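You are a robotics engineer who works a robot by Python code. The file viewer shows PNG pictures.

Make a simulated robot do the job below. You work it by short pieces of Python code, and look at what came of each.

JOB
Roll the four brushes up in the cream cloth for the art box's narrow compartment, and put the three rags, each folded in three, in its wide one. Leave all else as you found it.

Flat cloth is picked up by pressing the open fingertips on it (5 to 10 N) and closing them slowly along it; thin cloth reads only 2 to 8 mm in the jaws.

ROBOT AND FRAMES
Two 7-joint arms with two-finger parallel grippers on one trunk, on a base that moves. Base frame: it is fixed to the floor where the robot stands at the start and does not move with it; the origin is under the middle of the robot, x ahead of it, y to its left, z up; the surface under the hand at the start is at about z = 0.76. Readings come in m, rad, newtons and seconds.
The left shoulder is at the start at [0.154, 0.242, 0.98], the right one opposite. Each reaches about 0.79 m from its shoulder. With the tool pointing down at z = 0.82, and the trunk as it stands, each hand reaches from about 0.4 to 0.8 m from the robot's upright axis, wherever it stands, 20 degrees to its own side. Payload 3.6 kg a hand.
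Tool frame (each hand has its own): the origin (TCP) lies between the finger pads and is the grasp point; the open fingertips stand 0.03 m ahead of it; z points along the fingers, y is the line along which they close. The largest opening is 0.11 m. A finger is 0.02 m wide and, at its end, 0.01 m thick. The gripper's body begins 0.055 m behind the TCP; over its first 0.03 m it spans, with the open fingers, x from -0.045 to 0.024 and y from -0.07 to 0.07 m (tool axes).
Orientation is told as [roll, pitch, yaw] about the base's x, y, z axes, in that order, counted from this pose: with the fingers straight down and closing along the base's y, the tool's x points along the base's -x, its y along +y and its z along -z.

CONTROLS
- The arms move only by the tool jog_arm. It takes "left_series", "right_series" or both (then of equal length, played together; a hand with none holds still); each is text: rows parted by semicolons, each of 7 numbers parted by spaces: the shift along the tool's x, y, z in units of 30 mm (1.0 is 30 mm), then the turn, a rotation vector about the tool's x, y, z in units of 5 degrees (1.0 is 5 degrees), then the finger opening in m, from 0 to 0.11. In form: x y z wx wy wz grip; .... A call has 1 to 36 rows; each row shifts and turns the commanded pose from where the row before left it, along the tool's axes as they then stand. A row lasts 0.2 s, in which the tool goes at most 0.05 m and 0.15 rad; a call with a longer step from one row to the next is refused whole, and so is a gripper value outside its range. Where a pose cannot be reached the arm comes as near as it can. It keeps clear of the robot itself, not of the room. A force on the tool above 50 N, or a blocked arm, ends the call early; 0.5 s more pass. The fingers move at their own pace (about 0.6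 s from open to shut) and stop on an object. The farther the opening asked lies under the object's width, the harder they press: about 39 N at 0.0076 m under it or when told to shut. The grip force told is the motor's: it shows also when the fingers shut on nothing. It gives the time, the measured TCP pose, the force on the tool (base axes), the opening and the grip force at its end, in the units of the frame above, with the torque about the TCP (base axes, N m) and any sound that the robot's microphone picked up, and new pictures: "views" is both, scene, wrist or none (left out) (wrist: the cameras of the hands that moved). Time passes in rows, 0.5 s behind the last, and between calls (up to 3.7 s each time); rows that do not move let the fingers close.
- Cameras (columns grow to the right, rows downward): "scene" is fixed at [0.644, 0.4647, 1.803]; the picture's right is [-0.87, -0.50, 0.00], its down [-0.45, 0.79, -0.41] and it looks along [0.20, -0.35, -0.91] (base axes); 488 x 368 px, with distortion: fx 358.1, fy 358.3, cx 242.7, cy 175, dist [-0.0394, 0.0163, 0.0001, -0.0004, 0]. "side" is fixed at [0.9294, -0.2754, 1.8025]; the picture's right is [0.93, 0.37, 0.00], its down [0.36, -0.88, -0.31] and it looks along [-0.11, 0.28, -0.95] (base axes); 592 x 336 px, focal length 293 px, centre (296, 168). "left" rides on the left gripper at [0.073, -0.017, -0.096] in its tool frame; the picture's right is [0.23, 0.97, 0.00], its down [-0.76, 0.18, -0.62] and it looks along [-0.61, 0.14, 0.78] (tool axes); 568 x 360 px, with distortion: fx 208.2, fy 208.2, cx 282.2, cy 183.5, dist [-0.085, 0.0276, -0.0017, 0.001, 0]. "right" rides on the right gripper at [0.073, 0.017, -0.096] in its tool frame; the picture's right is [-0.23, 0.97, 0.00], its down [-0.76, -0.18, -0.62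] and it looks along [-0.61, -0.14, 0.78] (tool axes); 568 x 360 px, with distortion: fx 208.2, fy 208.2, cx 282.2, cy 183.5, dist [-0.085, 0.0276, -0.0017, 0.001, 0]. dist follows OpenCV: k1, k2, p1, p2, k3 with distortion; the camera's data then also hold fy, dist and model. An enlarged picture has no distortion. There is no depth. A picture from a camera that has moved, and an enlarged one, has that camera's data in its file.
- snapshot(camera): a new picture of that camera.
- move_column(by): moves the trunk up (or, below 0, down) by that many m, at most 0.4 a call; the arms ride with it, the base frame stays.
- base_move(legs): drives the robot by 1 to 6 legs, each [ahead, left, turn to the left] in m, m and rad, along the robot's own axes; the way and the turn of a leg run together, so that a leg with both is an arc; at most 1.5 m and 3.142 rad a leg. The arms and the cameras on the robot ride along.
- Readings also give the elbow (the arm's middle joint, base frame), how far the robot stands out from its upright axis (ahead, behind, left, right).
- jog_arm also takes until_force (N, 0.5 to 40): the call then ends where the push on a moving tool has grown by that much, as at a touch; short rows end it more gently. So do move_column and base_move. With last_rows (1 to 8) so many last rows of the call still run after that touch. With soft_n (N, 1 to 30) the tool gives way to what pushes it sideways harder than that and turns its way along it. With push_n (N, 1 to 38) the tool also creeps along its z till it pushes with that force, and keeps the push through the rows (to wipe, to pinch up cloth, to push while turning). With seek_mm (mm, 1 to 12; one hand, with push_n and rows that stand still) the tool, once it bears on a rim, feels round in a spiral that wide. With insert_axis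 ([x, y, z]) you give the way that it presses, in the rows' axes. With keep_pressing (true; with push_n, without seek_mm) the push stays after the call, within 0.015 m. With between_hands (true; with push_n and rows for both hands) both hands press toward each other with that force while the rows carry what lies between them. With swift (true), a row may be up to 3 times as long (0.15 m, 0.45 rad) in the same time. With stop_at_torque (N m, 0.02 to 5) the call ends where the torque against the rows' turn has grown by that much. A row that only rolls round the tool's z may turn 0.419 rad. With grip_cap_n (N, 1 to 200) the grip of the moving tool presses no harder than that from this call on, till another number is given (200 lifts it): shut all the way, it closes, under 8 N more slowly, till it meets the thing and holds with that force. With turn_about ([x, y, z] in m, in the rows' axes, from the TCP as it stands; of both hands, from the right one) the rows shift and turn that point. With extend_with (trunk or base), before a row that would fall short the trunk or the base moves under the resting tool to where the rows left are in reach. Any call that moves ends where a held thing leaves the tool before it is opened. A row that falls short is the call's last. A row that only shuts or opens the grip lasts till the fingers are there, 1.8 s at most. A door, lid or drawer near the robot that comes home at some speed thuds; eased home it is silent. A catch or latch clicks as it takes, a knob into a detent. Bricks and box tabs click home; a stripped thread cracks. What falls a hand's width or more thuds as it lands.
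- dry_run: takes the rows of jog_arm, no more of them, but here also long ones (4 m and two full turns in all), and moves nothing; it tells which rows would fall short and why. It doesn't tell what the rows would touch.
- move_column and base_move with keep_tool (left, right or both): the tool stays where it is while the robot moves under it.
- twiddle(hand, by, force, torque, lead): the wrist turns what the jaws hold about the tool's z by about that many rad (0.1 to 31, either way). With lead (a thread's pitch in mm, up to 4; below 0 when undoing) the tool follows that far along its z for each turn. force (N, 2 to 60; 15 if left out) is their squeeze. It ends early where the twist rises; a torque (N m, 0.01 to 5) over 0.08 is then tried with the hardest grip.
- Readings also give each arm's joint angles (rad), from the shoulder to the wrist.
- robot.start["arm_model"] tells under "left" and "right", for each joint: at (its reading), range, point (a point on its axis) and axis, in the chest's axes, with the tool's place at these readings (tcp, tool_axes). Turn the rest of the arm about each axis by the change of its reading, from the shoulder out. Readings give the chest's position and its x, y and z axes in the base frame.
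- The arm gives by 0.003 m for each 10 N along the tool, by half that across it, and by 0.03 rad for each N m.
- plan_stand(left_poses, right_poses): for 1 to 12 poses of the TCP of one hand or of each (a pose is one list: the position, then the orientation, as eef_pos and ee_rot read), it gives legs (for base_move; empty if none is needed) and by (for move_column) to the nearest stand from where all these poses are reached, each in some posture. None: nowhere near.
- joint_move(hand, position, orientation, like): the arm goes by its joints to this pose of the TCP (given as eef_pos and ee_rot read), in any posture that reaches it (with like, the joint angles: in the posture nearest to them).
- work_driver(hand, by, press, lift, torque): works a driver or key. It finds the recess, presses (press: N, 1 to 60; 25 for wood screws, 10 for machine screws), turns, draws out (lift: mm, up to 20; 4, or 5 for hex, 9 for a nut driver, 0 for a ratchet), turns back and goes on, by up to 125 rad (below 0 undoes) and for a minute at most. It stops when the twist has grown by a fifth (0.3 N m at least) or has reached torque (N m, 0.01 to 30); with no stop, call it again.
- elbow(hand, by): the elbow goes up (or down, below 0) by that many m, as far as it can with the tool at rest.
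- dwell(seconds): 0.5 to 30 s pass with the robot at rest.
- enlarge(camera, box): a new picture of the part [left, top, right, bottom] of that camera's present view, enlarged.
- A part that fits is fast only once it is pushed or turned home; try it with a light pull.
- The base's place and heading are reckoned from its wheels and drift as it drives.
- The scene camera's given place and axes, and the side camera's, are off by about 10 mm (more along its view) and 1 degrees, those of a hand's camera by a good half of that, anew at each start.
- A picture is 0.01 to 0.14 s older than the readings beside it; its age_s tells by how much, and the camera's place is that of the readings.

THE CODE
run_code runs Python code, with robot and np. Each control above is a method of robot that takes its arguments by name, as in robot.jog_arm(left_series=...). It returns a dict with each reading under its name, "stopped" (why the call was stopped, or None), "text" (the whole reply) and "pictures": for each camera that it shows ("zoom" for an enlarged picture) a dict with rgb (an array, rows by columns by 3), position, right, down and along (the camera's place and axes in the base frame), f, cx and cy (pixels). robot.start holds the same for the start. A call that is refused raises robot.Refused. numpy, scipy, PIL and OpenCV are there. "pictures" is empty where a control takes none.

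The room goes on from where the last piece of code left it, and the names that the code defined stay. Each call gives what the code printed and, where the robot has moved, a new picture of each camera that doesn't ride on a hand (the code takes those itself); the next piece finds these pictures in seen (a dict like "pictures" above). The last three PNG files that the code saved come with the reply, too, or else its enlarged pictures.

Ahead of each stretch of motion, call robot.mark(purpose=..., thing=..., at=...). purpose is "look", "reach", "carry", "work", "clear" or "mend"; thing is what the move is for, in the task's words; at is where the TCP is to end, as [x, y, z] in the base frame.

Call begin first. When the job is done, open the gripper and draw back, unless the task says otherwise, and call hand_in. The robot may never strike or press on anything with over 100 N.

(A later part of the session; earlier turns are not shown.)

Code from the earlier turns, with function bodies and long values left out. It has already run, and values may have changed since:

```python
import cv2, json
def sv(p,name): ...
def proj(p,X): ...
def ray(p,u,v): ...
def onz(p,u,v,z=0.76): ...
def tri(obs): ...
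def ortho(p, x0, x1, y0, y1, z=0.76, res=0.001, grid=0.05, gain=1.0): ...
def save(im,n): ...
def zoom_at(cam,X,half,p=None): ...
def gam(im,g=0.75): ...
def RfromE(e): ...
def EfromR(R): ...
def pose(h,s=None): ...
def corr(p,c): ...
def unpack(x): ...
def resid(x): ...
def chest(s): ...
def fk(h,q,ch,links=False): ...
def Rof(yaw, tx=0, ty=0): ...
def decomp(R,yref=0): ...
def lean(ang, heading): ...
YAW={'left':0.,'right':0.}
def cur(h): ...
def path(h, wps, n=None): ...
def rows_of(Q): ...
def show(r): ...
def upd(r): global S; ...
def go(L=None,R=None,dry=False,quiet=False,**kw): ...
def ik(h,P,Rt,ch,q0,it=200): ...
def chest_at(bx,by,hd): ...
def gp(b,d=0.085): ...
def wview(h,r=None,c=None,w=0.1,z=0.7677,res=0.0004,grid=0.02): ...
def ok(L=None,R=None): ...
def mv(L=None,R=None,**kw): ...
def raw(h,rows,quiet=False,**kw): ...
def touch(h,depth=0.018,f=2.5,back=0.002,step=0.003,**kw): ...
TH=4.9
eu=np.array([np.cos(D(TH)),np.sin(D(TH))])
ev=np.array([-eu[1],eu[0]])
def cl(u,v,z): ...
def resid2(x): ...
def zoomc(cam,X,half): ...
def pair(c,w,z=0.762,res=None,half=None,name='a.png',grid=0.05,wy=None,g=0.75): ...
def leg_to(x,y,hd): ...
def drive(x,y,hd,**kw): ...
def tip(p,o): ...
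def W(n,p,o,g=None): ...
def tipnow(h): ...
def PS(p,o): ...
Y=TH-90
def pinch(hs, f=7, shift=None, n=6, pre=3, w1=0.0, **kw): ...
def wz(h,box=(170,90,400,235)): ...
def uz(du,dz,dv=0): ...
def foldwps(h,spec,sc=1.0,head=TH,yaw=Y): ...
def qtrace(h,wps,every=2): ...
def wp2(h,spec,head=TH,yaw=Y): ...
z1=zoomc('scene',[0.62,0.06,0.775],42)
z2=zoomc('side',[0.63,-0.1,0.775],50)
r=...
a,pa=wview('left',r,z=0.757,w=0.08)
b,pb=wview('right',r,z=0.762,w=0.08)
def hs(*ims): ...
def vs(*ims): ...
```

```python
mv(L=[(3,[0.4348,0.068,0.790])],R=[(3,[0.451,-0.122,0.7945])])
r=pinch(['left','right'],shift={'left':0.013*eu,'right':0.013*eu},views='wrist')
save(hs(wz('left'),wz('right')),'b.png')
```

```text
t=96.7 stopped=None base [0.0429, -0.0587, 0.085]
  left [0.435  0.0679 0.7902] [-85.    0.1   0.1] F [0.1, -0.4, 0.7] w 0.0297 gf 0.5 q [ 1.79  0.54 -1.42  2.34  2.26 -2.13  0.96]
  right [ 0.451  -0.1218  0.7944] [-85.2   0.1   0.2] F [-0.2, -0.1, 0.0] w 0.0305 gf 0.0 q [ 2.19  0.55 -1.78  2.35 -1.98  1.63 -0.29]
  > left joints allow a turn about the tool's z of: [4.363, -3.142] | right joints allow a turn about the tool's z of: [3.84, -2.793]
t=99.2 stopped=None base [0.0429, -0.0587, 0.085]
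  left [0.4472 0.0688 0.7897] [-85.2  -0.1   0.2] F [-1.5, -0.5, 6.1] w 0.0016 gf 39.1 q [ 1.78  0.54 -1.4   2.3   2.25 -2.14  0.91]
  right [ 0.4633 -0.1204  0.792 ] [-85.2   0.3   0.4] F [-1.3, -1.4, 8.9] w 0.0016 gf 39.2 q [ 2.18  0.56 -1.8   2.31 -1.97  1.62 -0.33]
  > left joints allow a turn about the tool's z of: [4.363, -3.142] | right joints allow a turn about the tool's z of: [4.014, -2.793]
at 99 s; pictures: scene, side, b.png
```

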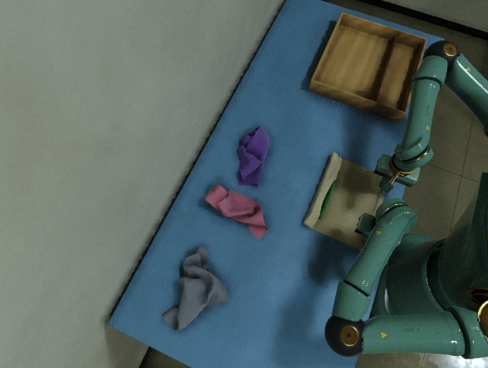

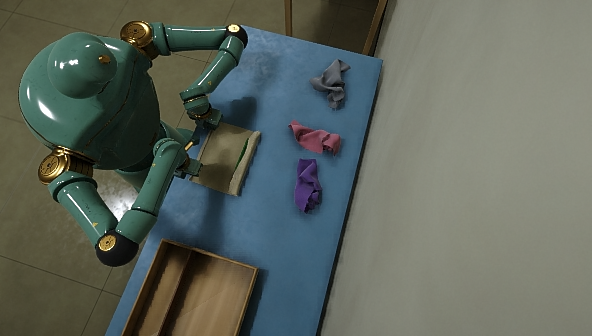

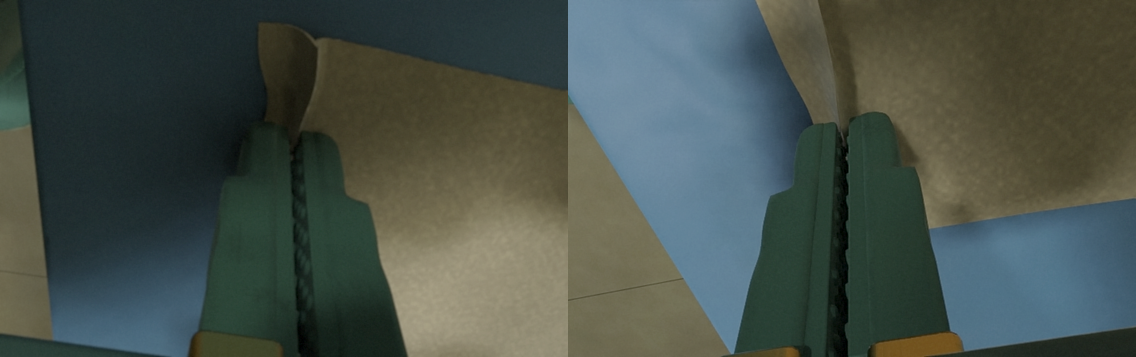

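```python
T0={h:tipnow(h) for h in YAW}; T0['right'][2]+=0.001
spec=[(3,0.007,0.03,0),(7,0.05,0.092,0),(12,0.145,0.12,-2),(17,0.23,0.075,-7),(21,0.268,0.032,-10)]
qtrace('left',foldwps('left',spec),7); qtrace('right',foldwps('right',spec),7)
robot.mark(purpose='work',thing='cream cloth',at=list(foldwps('left',spec)[-1][1]))
r=mv(L=foldwps('left',spec),R=foldwps('right',spec),views='wrist')
save(hs(gam(r['pictures']['left']['rgb']),gam(r['pictures']['right']['rgb'])),'b.png')
a,b=pair((0.65,-0.015),0.16,z=0.775)
```

```text
left 0 [ 1.78  0.54 -1.4   2.3   2.25 -2.14  0.91] 0.0 0.0
left 7 [ 2.02  0.53 -1.34  2.08  2.55 -2.22  0.8 ] 0.0 0.0
left 14 [ 2.01  0.35 -1.31  1.43  2.57 -2.42  0.46] 0.0 0.0
left 21 [ 1.87  0.04 -1.15  0.68  2.23 -2.45 -0.01] 0.0 0.0
right 0 [ 2.18  0.55 -1.8   2.31 -1.97  1.62 -0.34] 0.0 0.0
right 7 [ 2.37  0.55 -1.71  2.08 -1.77  1.78 -0.64] 0.0 0.0
right 14 [ 2.36  0.36 -1.83  1.43 -1.73  1.89 -1.17] 0.0 0.0
right 21 [ 2.14  0.05 -1.97  0.69 -1.7   1.98 -1.65] 0.0 0.0
t=104.0 stopped=None base [0.0429, -0.0587, 0.085]
  left [0.7195 0.0923 0.8187] [-84.9  -0.8   9.9] F [0.1, -3.2, 0.0] w 0.0016 gf 39.2 q [ 1.88  0.06 -1.2   0.71  2.26 -2.42 -0.01]
  right [ 0.7362 -0.0967  0.8224] [-84.9  -0.9   9.6] F [-0.3, 2.8, 0.0] w 0.0016 gf 38.9 q [ 2.14  0.06 -1.96  0.72 -1.71  1.97 -1.63]
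  > left joints allow a turn about the tool's z of: [3.142, -3.316] | right joints allow a turn about the tool's z of: [4.712, -1.396]
at 104 s; pictures: scene, side, b.png, a.png
```

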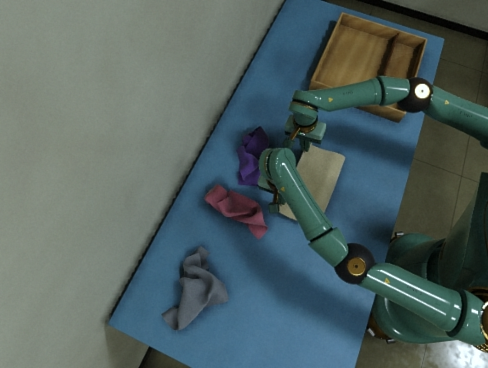

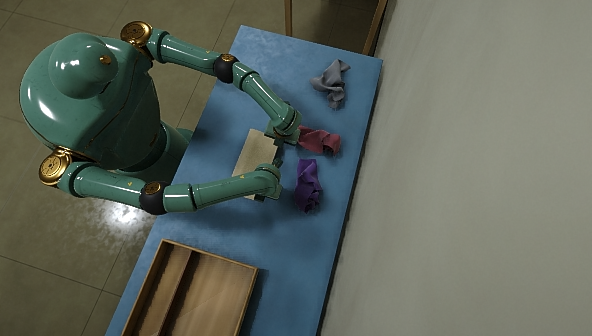

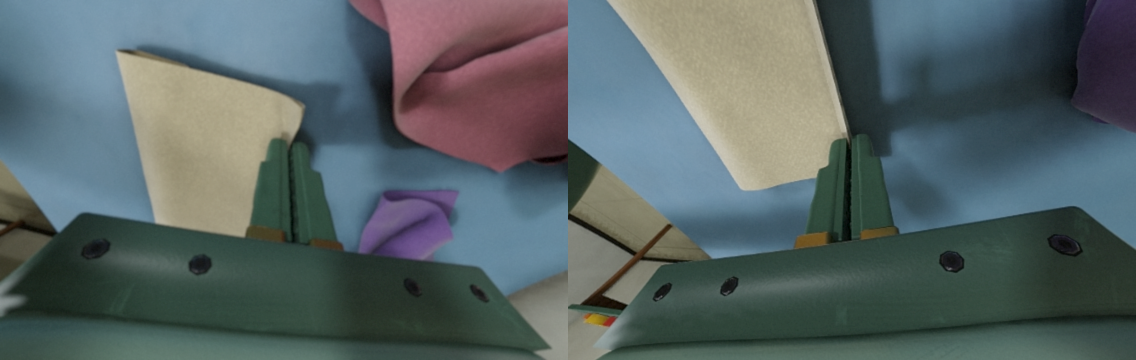

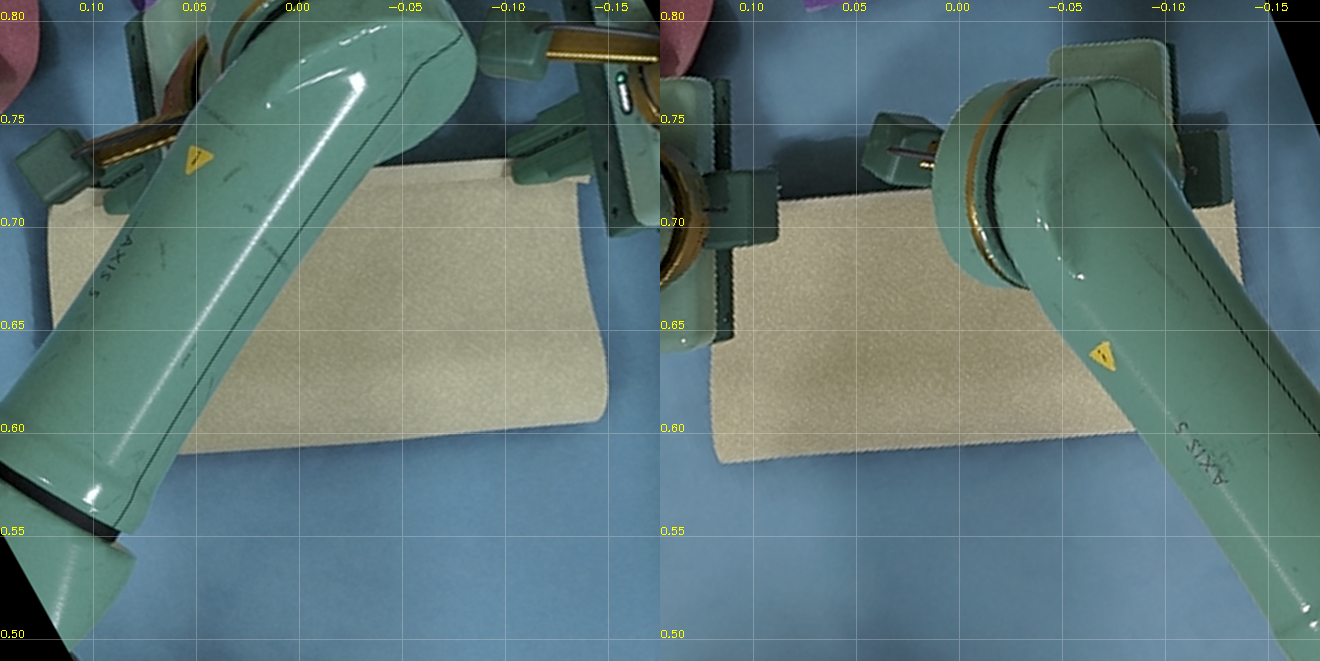

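```python
T0={h:tipnow(h) for h in YAW}
T0['left'][:2]-=0.001*ev; T0['right'][:2]+=0.001*ev
spec2=[(4,0.012,-0.016,-10,0.0),(6,0.014,-0.014,-9,0.016),(9,0.026,0.015,-4,0.02),(11,0.022,0.04,0,0.022)]
L=wp2('left',spec2)+[(20,[0.58,0.27,0.90],Y,0.03)]
R=wp2('right',spec2)+[(19,[0.635,-0.20,0.90],Y,0.075)]
r=mv(L=L,R=R,views='wrist')
save(hs(gam(r['pictures']['left']['rgb']),gam(r['pictures']['right']['rgb'])),'b.png')
a,b=pair((0.66,-0.015),0.16,z=0.775)
```

```text
t=108.5 stopped=None base [0.0429, -0.0587, 0.085]
  left [0.5806 0.2699 0.9011] [-85.    0.2  -0.1] F [0.2, -0.3, 0.1] w 0.0308 gf 0.0 q [ 2.01  0.92 -1.29  1.78  2.59 -2.41  0.23]
  right [ 0.6344 -0.1998  0.9003] [-85.2  -0.1  -0.1] F [-0.1, 0.0, -0.1] w 0.0759 gf 0.2 q [ 2.45  0.67 -1.89  1.71 -1.78  1.83 -1.18]
  > left joints allow a turn about the tool's z of: [3.491, -3.491] | right joints allow a turn about the tool's z of: [4.712, -1.745]
at 109 s; pictures: scene, side, b.png, a.png
```

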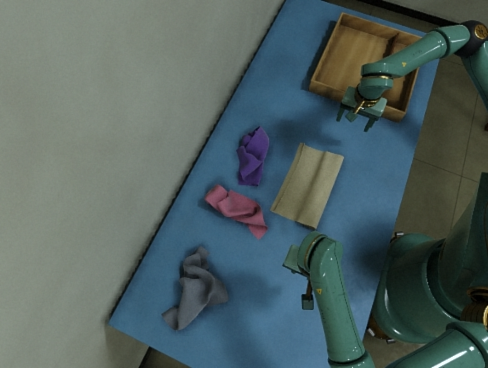

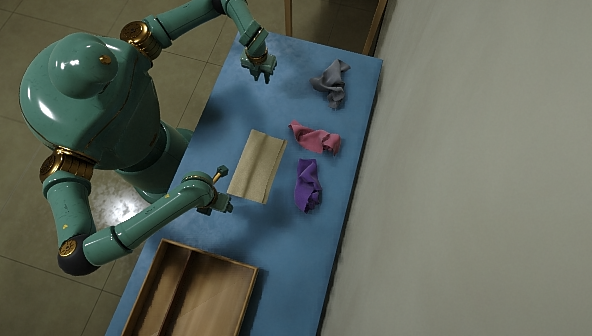

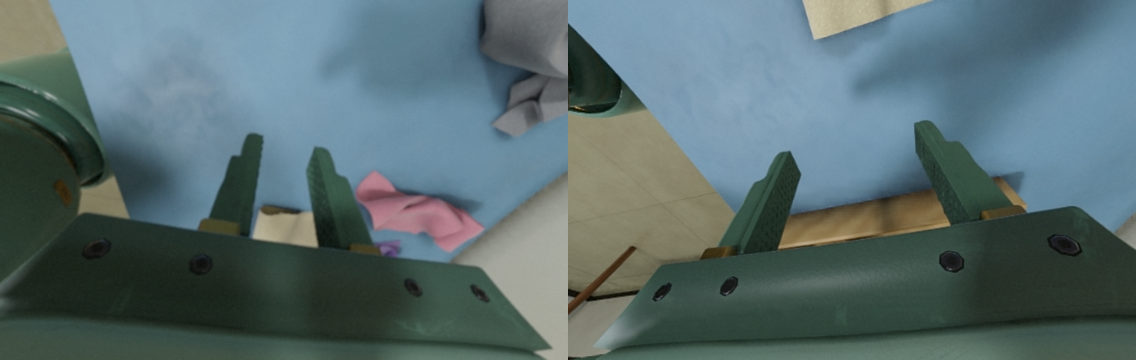

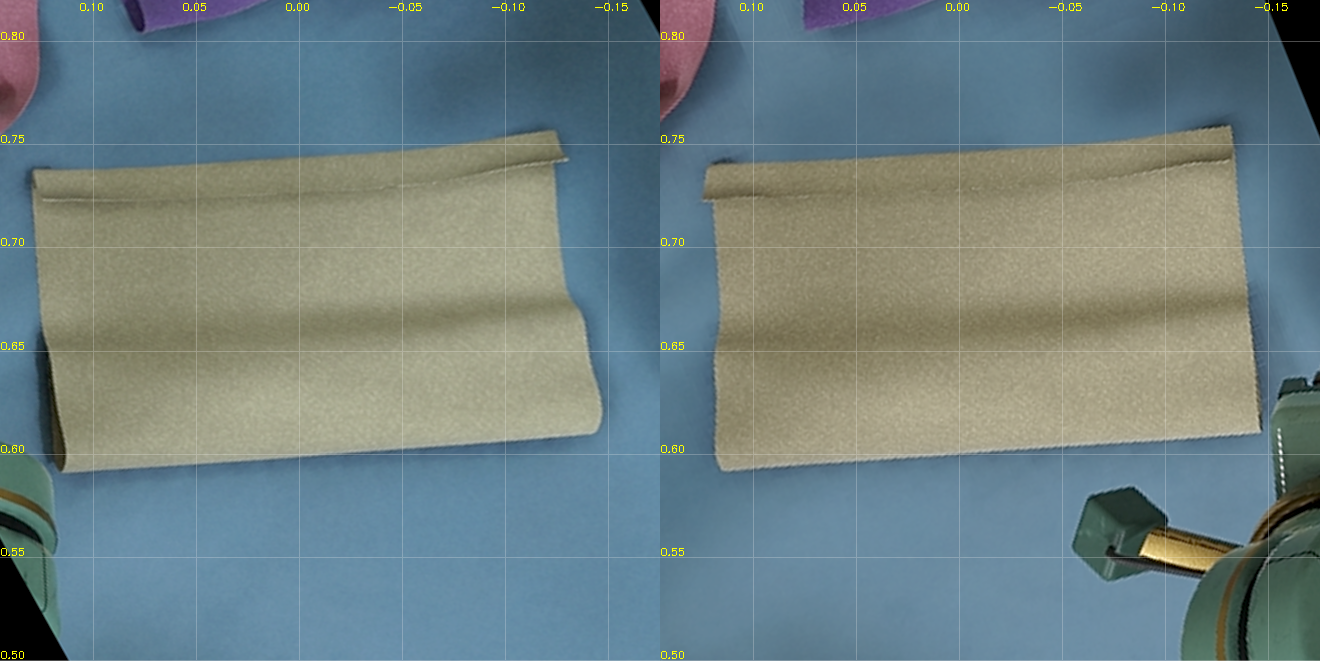

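```python
z1=zoomc('scene',[0.63,0.10,0.77],30); save(cv2.resize(gam(z1['rgb'],0.55),None,fx=2,fy=2,interpolation=cv2.INTER_CUBIC),'b.png')
z=robot.enlarge(camera='left',box=[240,185,335,245])['pictures']['zoom']; save(cv2.resize(gam(z['rgb'],0.5),None,fx=2,fy=2,interpolation=cv2.INTER_CUBIC),'a.png')
```

```text
at 109 s; pictures: b.png, a.png
```

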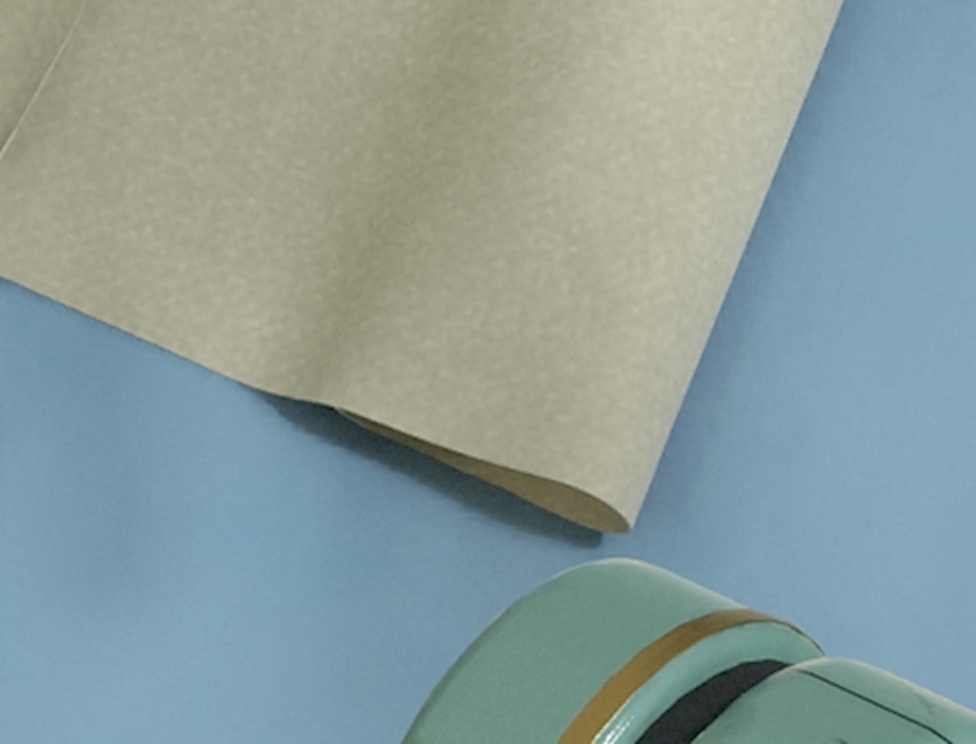

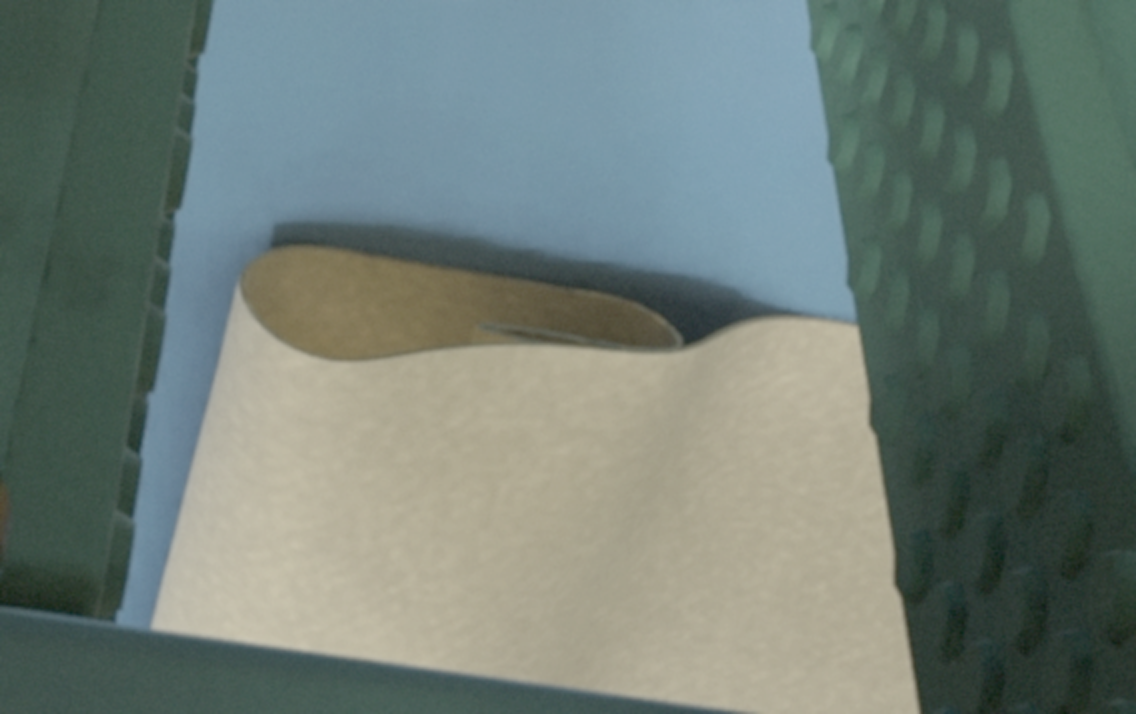

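```python
robot.mark(purpose='reach',thing='roll of brushes',at=[0.628,-0.012,0.79])
r=mv(L=[(8,[0.625,0.02,0.865],-85.6,0.078),(12,[0.6285,-0.012,0.82])],R=[(8,[0.63,-0.27,0.90])],views='wrist')
a,pa=wview('left',r,z=0.764,w=0.1); save(hs(a,gam(pa['rgb'])),'b.png')
```

```text
t=111.3 stopped=None base [0.0429, -0.0587, 0.085]
  left [ 0.6281 -0.0122  0.8189] [-85.7   0.3   0.2] F [0.1, -0.4, 0.0] w 0.0767 gf 0.0 q [ 1.87  0.13 -1.36  1.4   2.22 -2.18  0.43]
  right [ 0.6304 -0.27    0.8995] [-85.2  -0.3   0.3] F [0.0, 0.1, -0.1] w 0.0759 gf 0.0 q [ 2.5   0.84 -1.96  1.76 -1.82  1.87 -1.32]
  > left joints allow a turn about the tool's z of: [3.84, -3.316] | right joints allow a turn about the tool's z of: [4.887, -1.571]
at 111 s; pictures: scene, side, b.png
```

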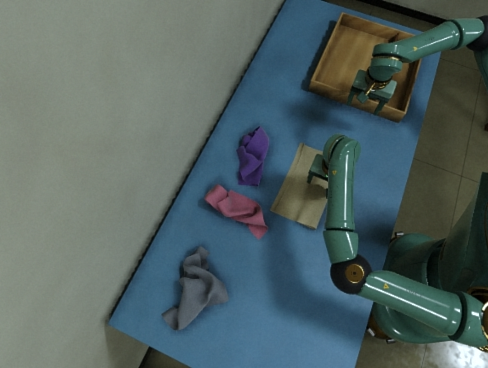

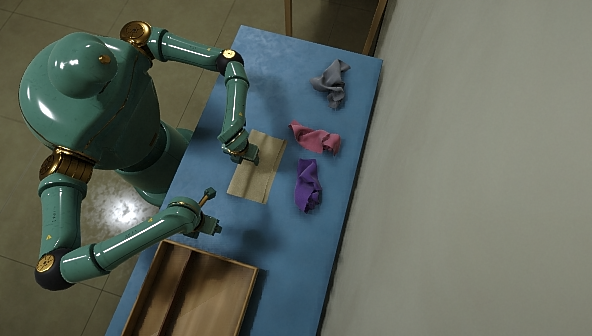

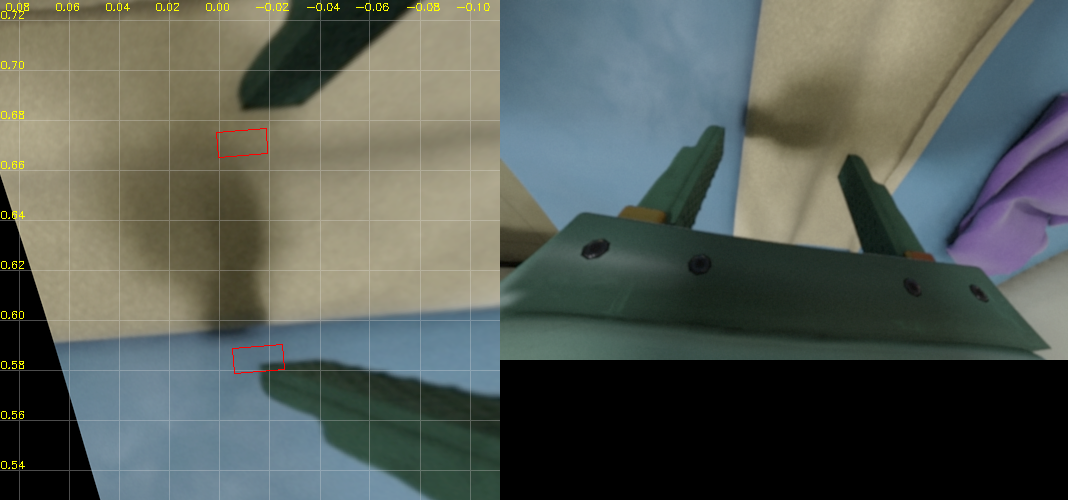

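```python
mv(L=[(4,[0.6305,-0.012,0.7905],-85.6,0.08)])
r=raw('left',[[0,0,0,0,0,0,w] for w in (0.072,0.064,0.056,0.048,0.04,0.032,0.024,0.016,0.016,0.016)],grip_cap_n=22,views='wrist')
save(hs(gam(r['pictures']['left']['rgb']),wz('left')),'b.png')
a,b=pair((0.66,-0.015),0.16,z=0.775)
```

```text
t=112.4 stopped=None base [0.0429, -0.0587, 0.085]
  left [ 0.6306 -0.0118  0.7911] [-85.7  -0.2   0.1] F [0.2, -0.4, 0.3] w 0.0797 gf 0.1 q [ 1.81  0.14 -1.36  1.39  2.13 -2.14  0.39]
  right [ 0.6304 -0.2701  0.8995] [-85.2  -0.3   0.3] F [-0.1, -0.1, 0.0] w 0.0759 gf 0.0 q [ 2.5   0.84 -1.96  1.76 -1.82  1.87 -1.32]
  > left joints allow a turn about the tool's z of: [3.665, -3.316]
t=117.8 stopped=None base [0.0429, -0.0587, 0.085]
  left [ 0.6301 -0.012   0.7951] [-85.5  -0.2  -0.5] F [1.3, -0.4, 8.9] w 0.0181 gf 10.6 q [ 1.82  0.14 -1.36  1.4   2.13 -2.14  0.4 ]
  right [ 0.6299 -0.2702  0.8997] [-85.2  -0.3   0.3] F [-0.1, -0.2, 0.1] w 0.0759 gf 0.1 q [ 2.5   0.84 -1.96  1.76 -1.82  1.87 -1.32]
  > left joints allow a turn about the tool's z of: [3.665, -3.316]
at 120 s; pictures: scene, side, b.png, a.png
```

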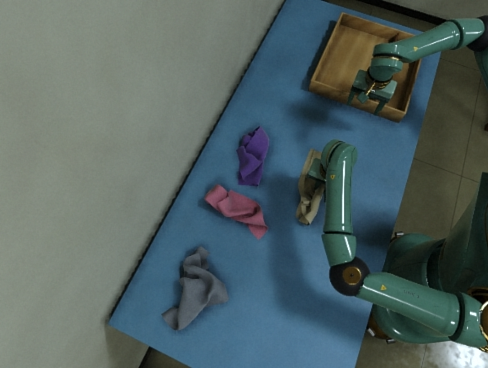

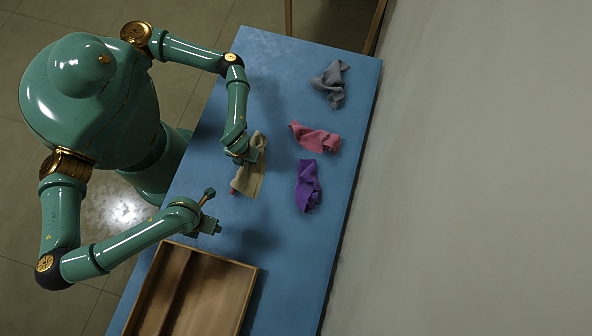

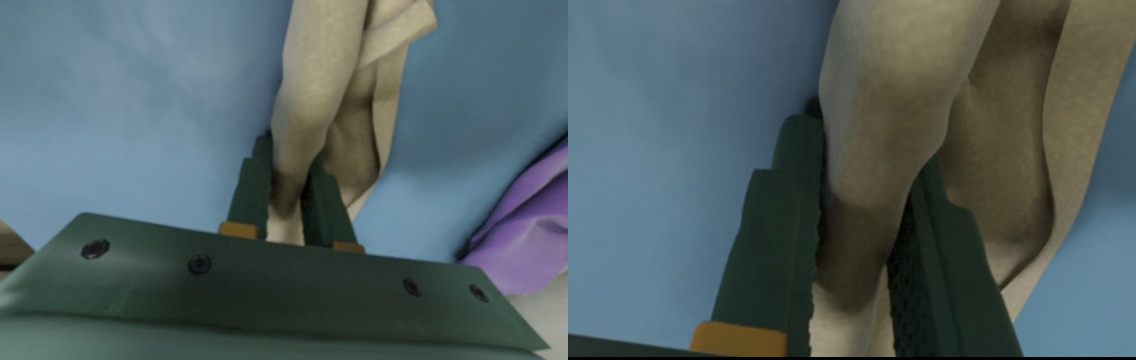

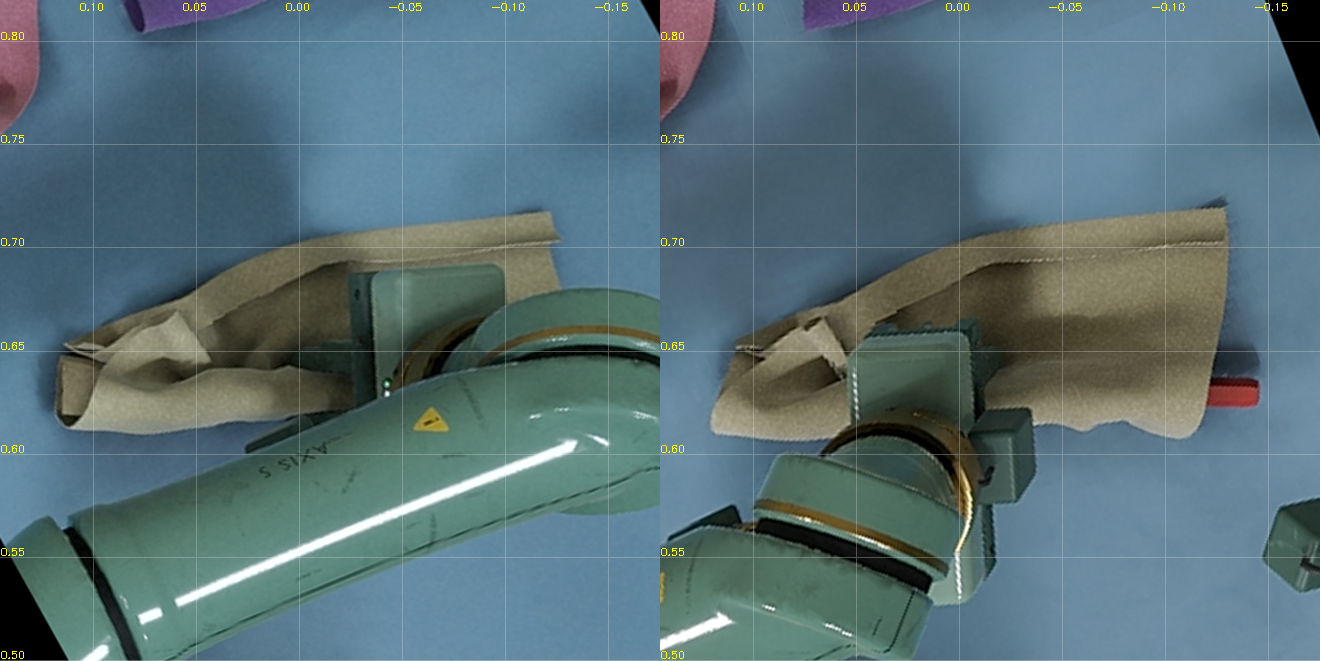

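```python
z1=zoomc('scene',[0.645,0.03,0.78],45); z2=zoomc('side',[0.645,-0.01,0.78],55)
save(cv2.resize(gam(z1['rgb'],0.6),None,fx=2,fy=2,interpolation=cv2.INTER_CUBIC),'a.png'); save(cv2.resize(gam(z2['rgb'],0.6),None,fx=2,fy=2,interpolation=cv2.INTER_CUBIC),'b.png')
save(hs(wz('left',(200,0,480,180)),gam(robot.snapshot(camera='right')['pictures']['right']['rgb'])),'c.png')
print(r['text'])
```

```text
time_s: 117.8
left_eef_pos: [0.6301, -0.012, 0.7951]
left_ee_rot: [0.009, -0.004, -1.492]
left_contact_force: [1.3, -0.4, 8.9]
left_mean force: [0.25, -0.32, 2.53]
left_moment: [0.04, 0.03, -0.03]
left_gripper_width: 0.0181
left_grasp_force: 10.6
left_joint angles: [1.815, 0.14, -1.363, 1.403, 2.133, -2.14, 0.396]
left_elbow: [0.486, 0.2369, 0.9441]
right_eef_pos: [0.6299, -0.2702, 0.8997]
right_ee_rot: [-0.005, -0.004, -1.487]
right_contact_force: [-0.1, -0.2, 0.1]
right_mean force: [-0.09, -0.1, 0.01]
right_moment: [0.01, -0.01, 0.0]
right_gripper_width: 0.0759
right_grasp_force: 0.1
right_joint angles: [2.498, 0.843, -1.96, 1.763, -1.815, 1.871, -1.325]
right_elbow: [0.4359, -0.483, 1.09]
left joints allow a turn about the tool's z of: [3.665, -3.316]
trunk travel left (down, up): [-0.102, 0.661]
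robot x, y, heading: [0.0429, -0.0587, 0.085]
stands out: [0.64, 0.31, 0.33, 0.53]
chest position: [0.1792, -0.0467, 0.9892]
chest axes: [[0.9238, 0.0775, -0.375], [-0.0836, 0.9965, 0.0001], [0.3737, 0.0312, 0.927]]
at 126 s; pictures: a.png, b.png, c.png
```

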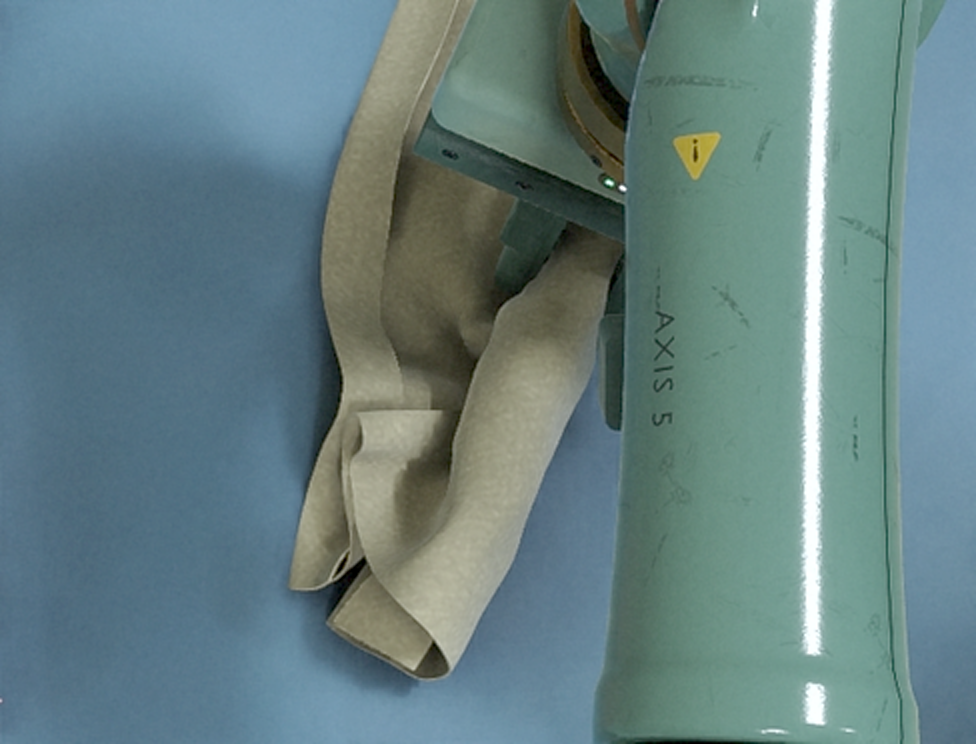

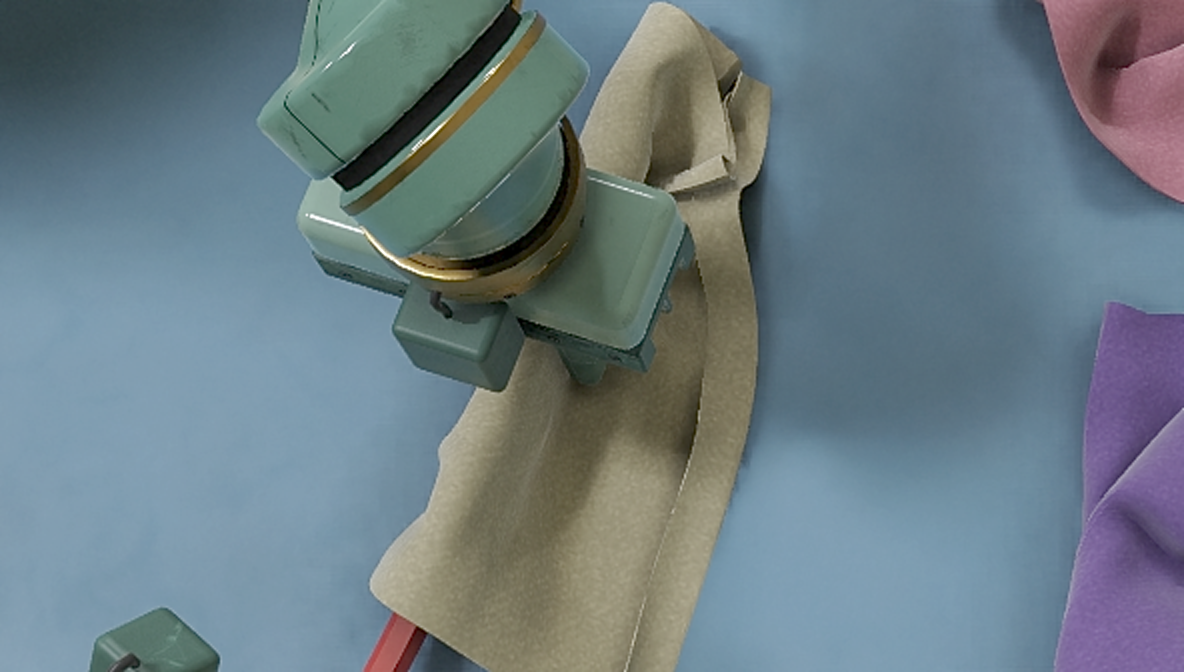

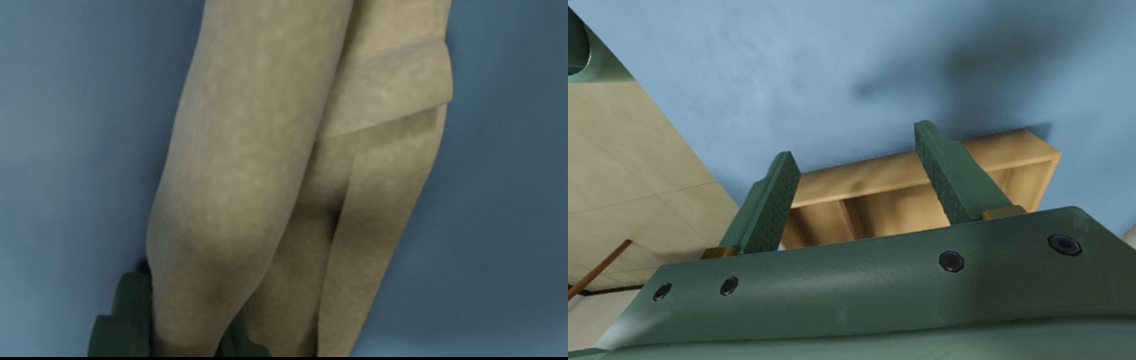

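```python
robot.mark(purpose='mend',thing='roll of brushes',at=[0.60,0.2,0.88])
r=raw('left',[[0,0,0,0,0,0,w] for w in (0.026,0.034,0.042,0.05,0.058)],views='wrist')
sv(r['pictures']['left'],'b.png')
a,b=pair((0.66,-0.015),0.16,z=0.775)
```

```text
t=128.2 stopped=None base [0.0429, -0.0587, 0.085]
  left [ 0.6307 -0.0129  0.7948] [-85.4   0.   -0.2] F [0.1, -0.2, 0.1] w 0.0581 gf 0.1 q [ 1.82  0.13 -1.37  1.39  2.14 -2.14  0.4 ]
  right [ 0.6303 -0.2701  0.8996] [-85.2  -0.3   0.3] F [-0.1, -0.1, 0.3] w 0.0759 gf 0.1 q [ 2.5   0.84 -1.96  1.76 -1.82  1.87 -1.32]
  > left joints allow a turn about the tool's z of: [3.665, -3.316]
at 130 s; pictures: scene, side, b.png, a.png
```

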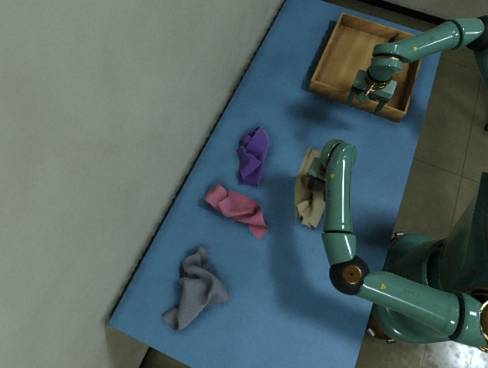

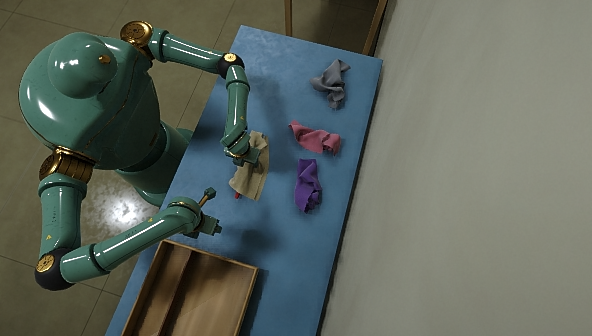

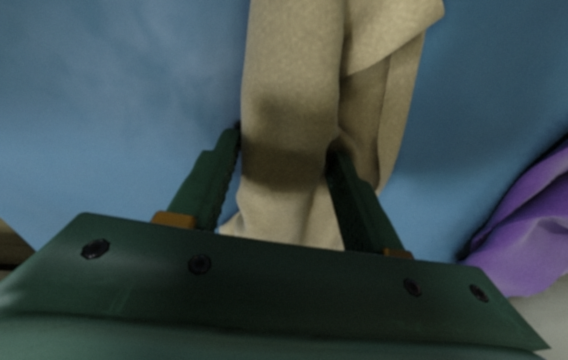

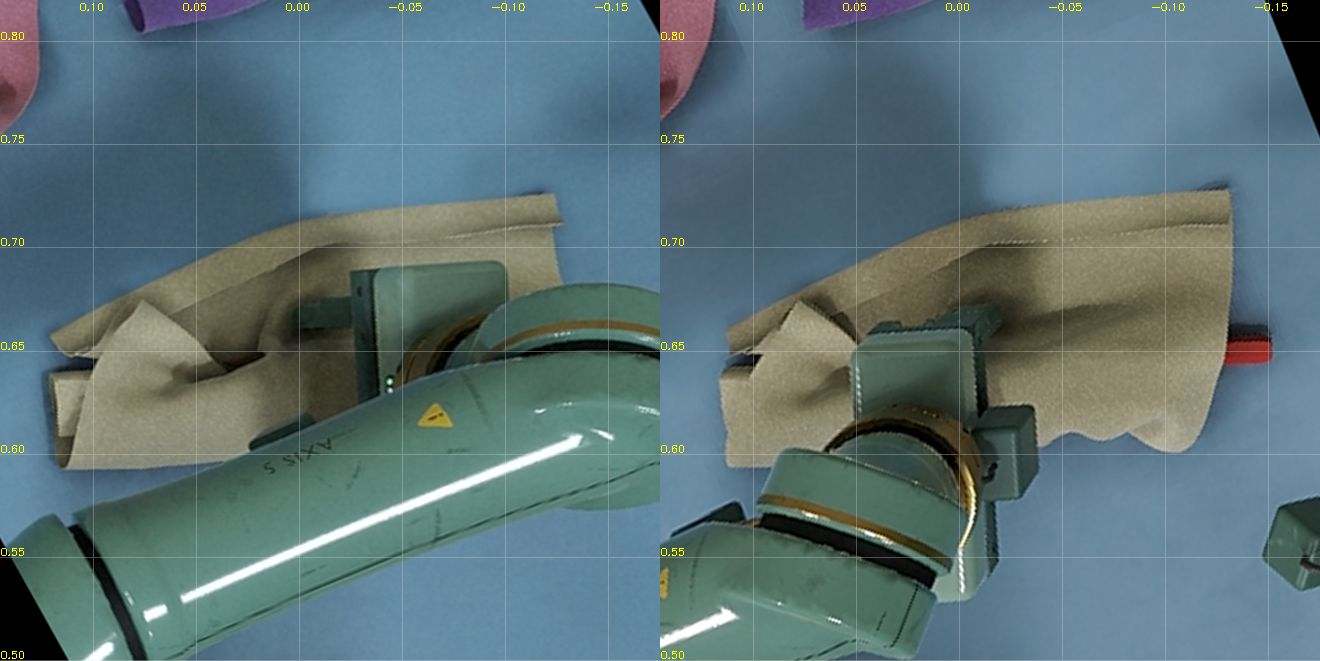

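```python
p=pose('left')[0]
r=mv(L=[(4,p+[0,0.005,0.055]),(11,[0.62,0.23,0.86],Y,0.03)],views='wrist')
save(hs(gam(r['pictures']['left']['rgb']),wz('left',(220,120,380,230))),'b.png')
a,b=pair((0.66,-0.015),0.16,z=0.772)
z1=zoomc('scene',[0.645,0.06,0.77],40); save(cv2.resize(gam(z1['rgb'],0.6),None,fx=2,fy=2,interpolation=cv2.INTER_CUBIC),'c.png')
```

```text
too fast left 0.050160658052371514 0.0014863472767795288
Traceback (most recent call last):
  File "code47", line 3, in <module>
    r=mv(L=[(4,p+[0,0.005,0.055]),(11,[0.62,0.23,0.86],Y,0.03)],views='wrist')
  File "code12", line 12, in mv
    if not ok(L,R): raise RuntimeError('not in reach')
                    ^^^^^^^^^^^^^^^^^^^^^^^^^^^^^^^^^^
RuntimeError: not in reach
at 130 s; pictures: none, as the robot has not moved
```

```python
p=pose('left')[0]
r=mv(L=[(4,p+[0,0.005,0.055]),(13,[0.62,0.22,0.86],Y,0.03)],views='wrist')
save(hs(gam(r['pictures']['left']['rgb']),wz('left',(220,120,380,230))),'b.png')
a,b=pair((0.66,-0.015),0.16,z=0.772)
z1=zoomc('scene',[0.645,0.03,0.77],48); save(cv2.resize(gam(z1['rgb'],0.6),None,fx=2,fy=2,interpolation=cv2.INTER_CUBIC),'c.png')
```

```text
t=137.0 stopped=None base [0.0429, -0.0587, 0.085]
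  left [0.6202 0.222  0.8562] [-85.1  -0.2  -0.1] F [0.0, -0.2, 0.4] w 0.0311 gf 0.1 q [ 1.9   0.75 -1.28  1.66  2.39 -2.29  0.18]
  right [ 0.6303 -0.27    0.8995] [-85.2  -0.3   0.3] F [0.0, 0.0, 0.1] w 0.0759 gf 0.0 q [ 2.5   0.84 -1.96  1.76 -1.82  1.87 -1.32]
  > left joints allow a turn about the tool's z of: [3.491, -3.491]
at 137 s; pictures: scene, side, b.png, a.png, c.png
```

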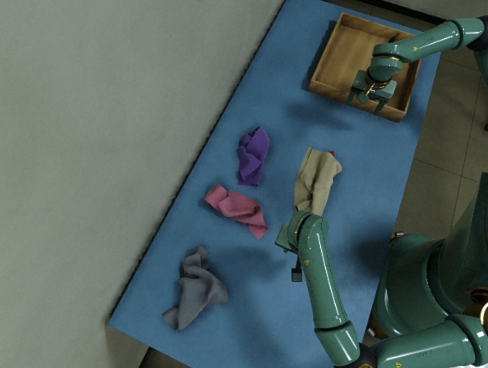

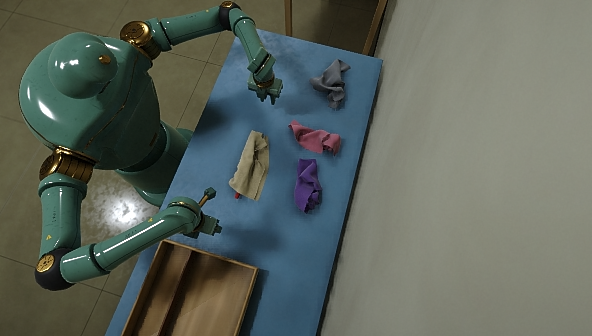

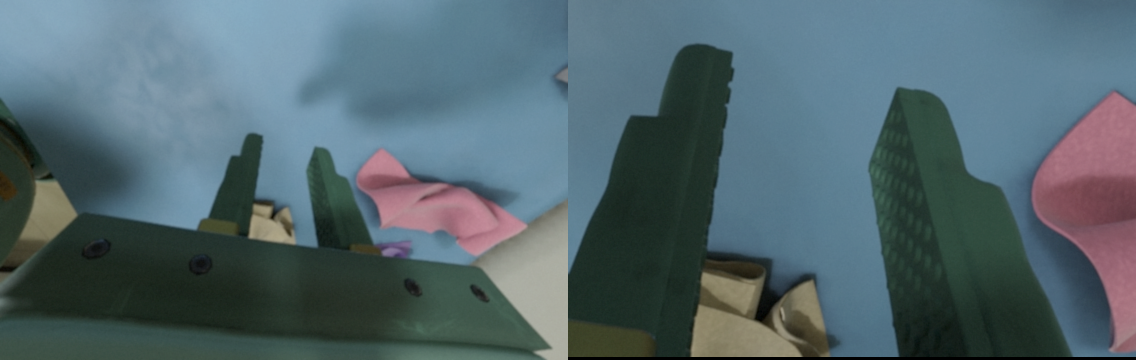

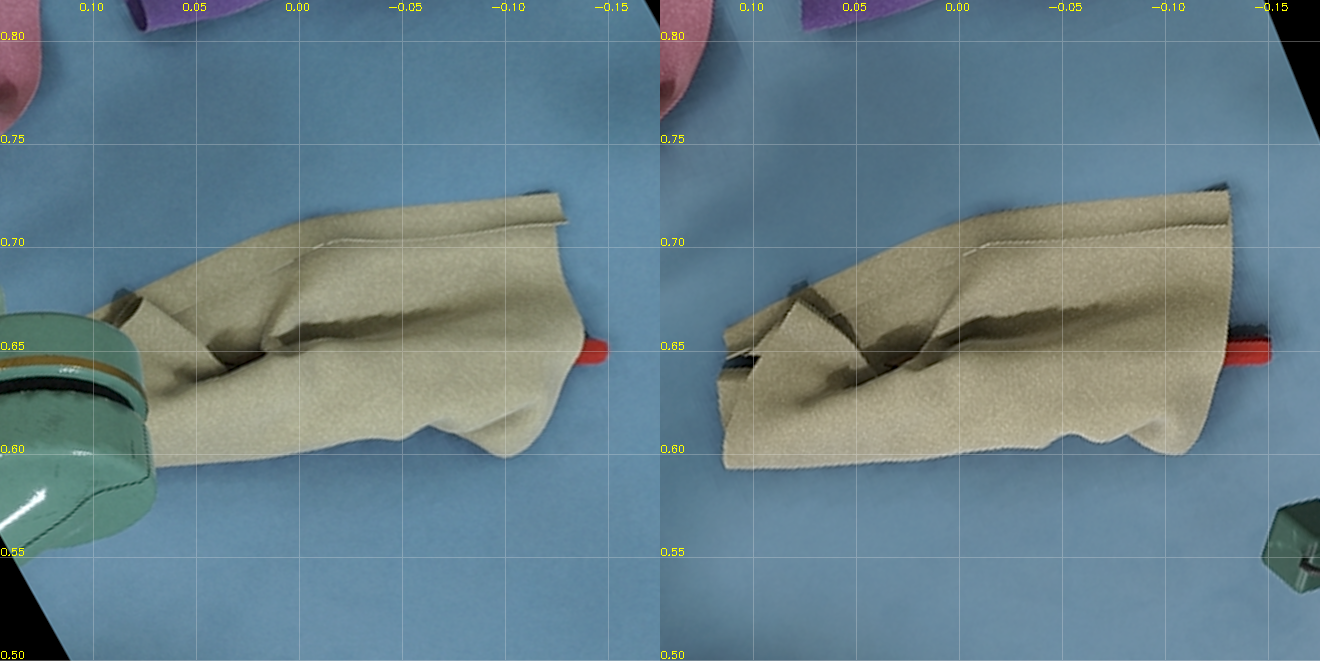

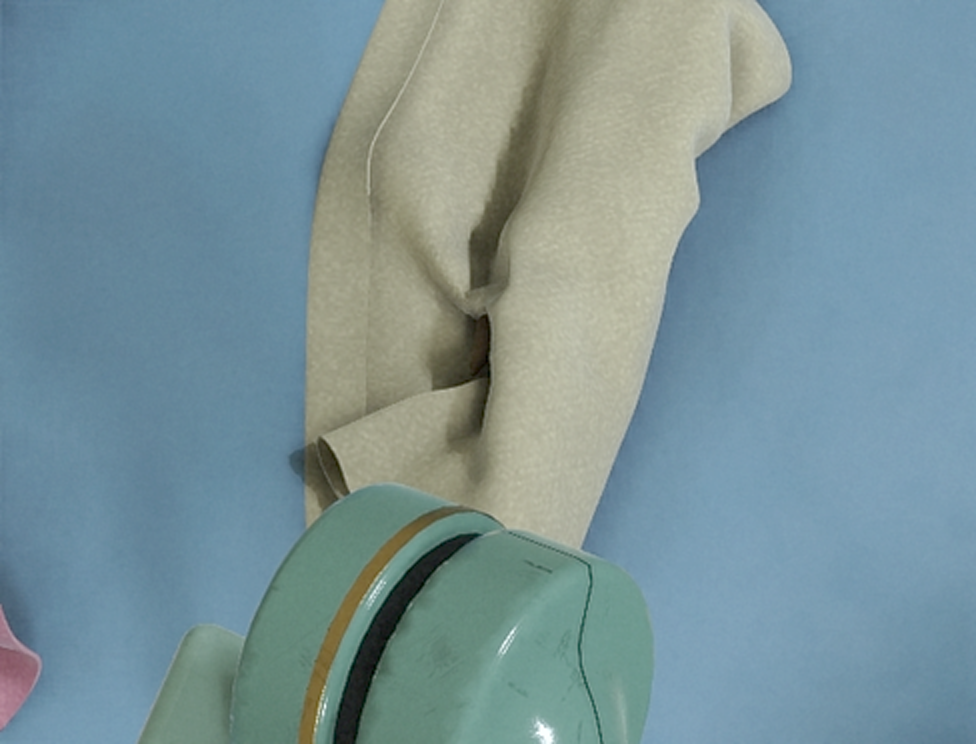

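```python
z1=zoomc('scene',[0.648,0.03,0.77],18); z2=zoomc('side',[0.645,0.04,0.77],25)
save(cv2.resize(gam(z1['rgb'],0.5),None,fx=2,fy=2,interpolation=cv2.INTER_CUBIC),'a.png'); save(cv2.resize(gam(z2['rgb'],0.5),None,fx=2,fy=2,interpolation=cv2.INTER_CUBIC),'b.png')
z2=zoomc('side',[0.635,-0.1,0.77],25); save(cv2.resize(gam(z2['rgb'],0.5),None,fx=2,fy=2,interpolation=cv2.INTER_CUBIC),'c.png')
```

```text
at 137 s; pictures: a.png, b.png, c.png
```

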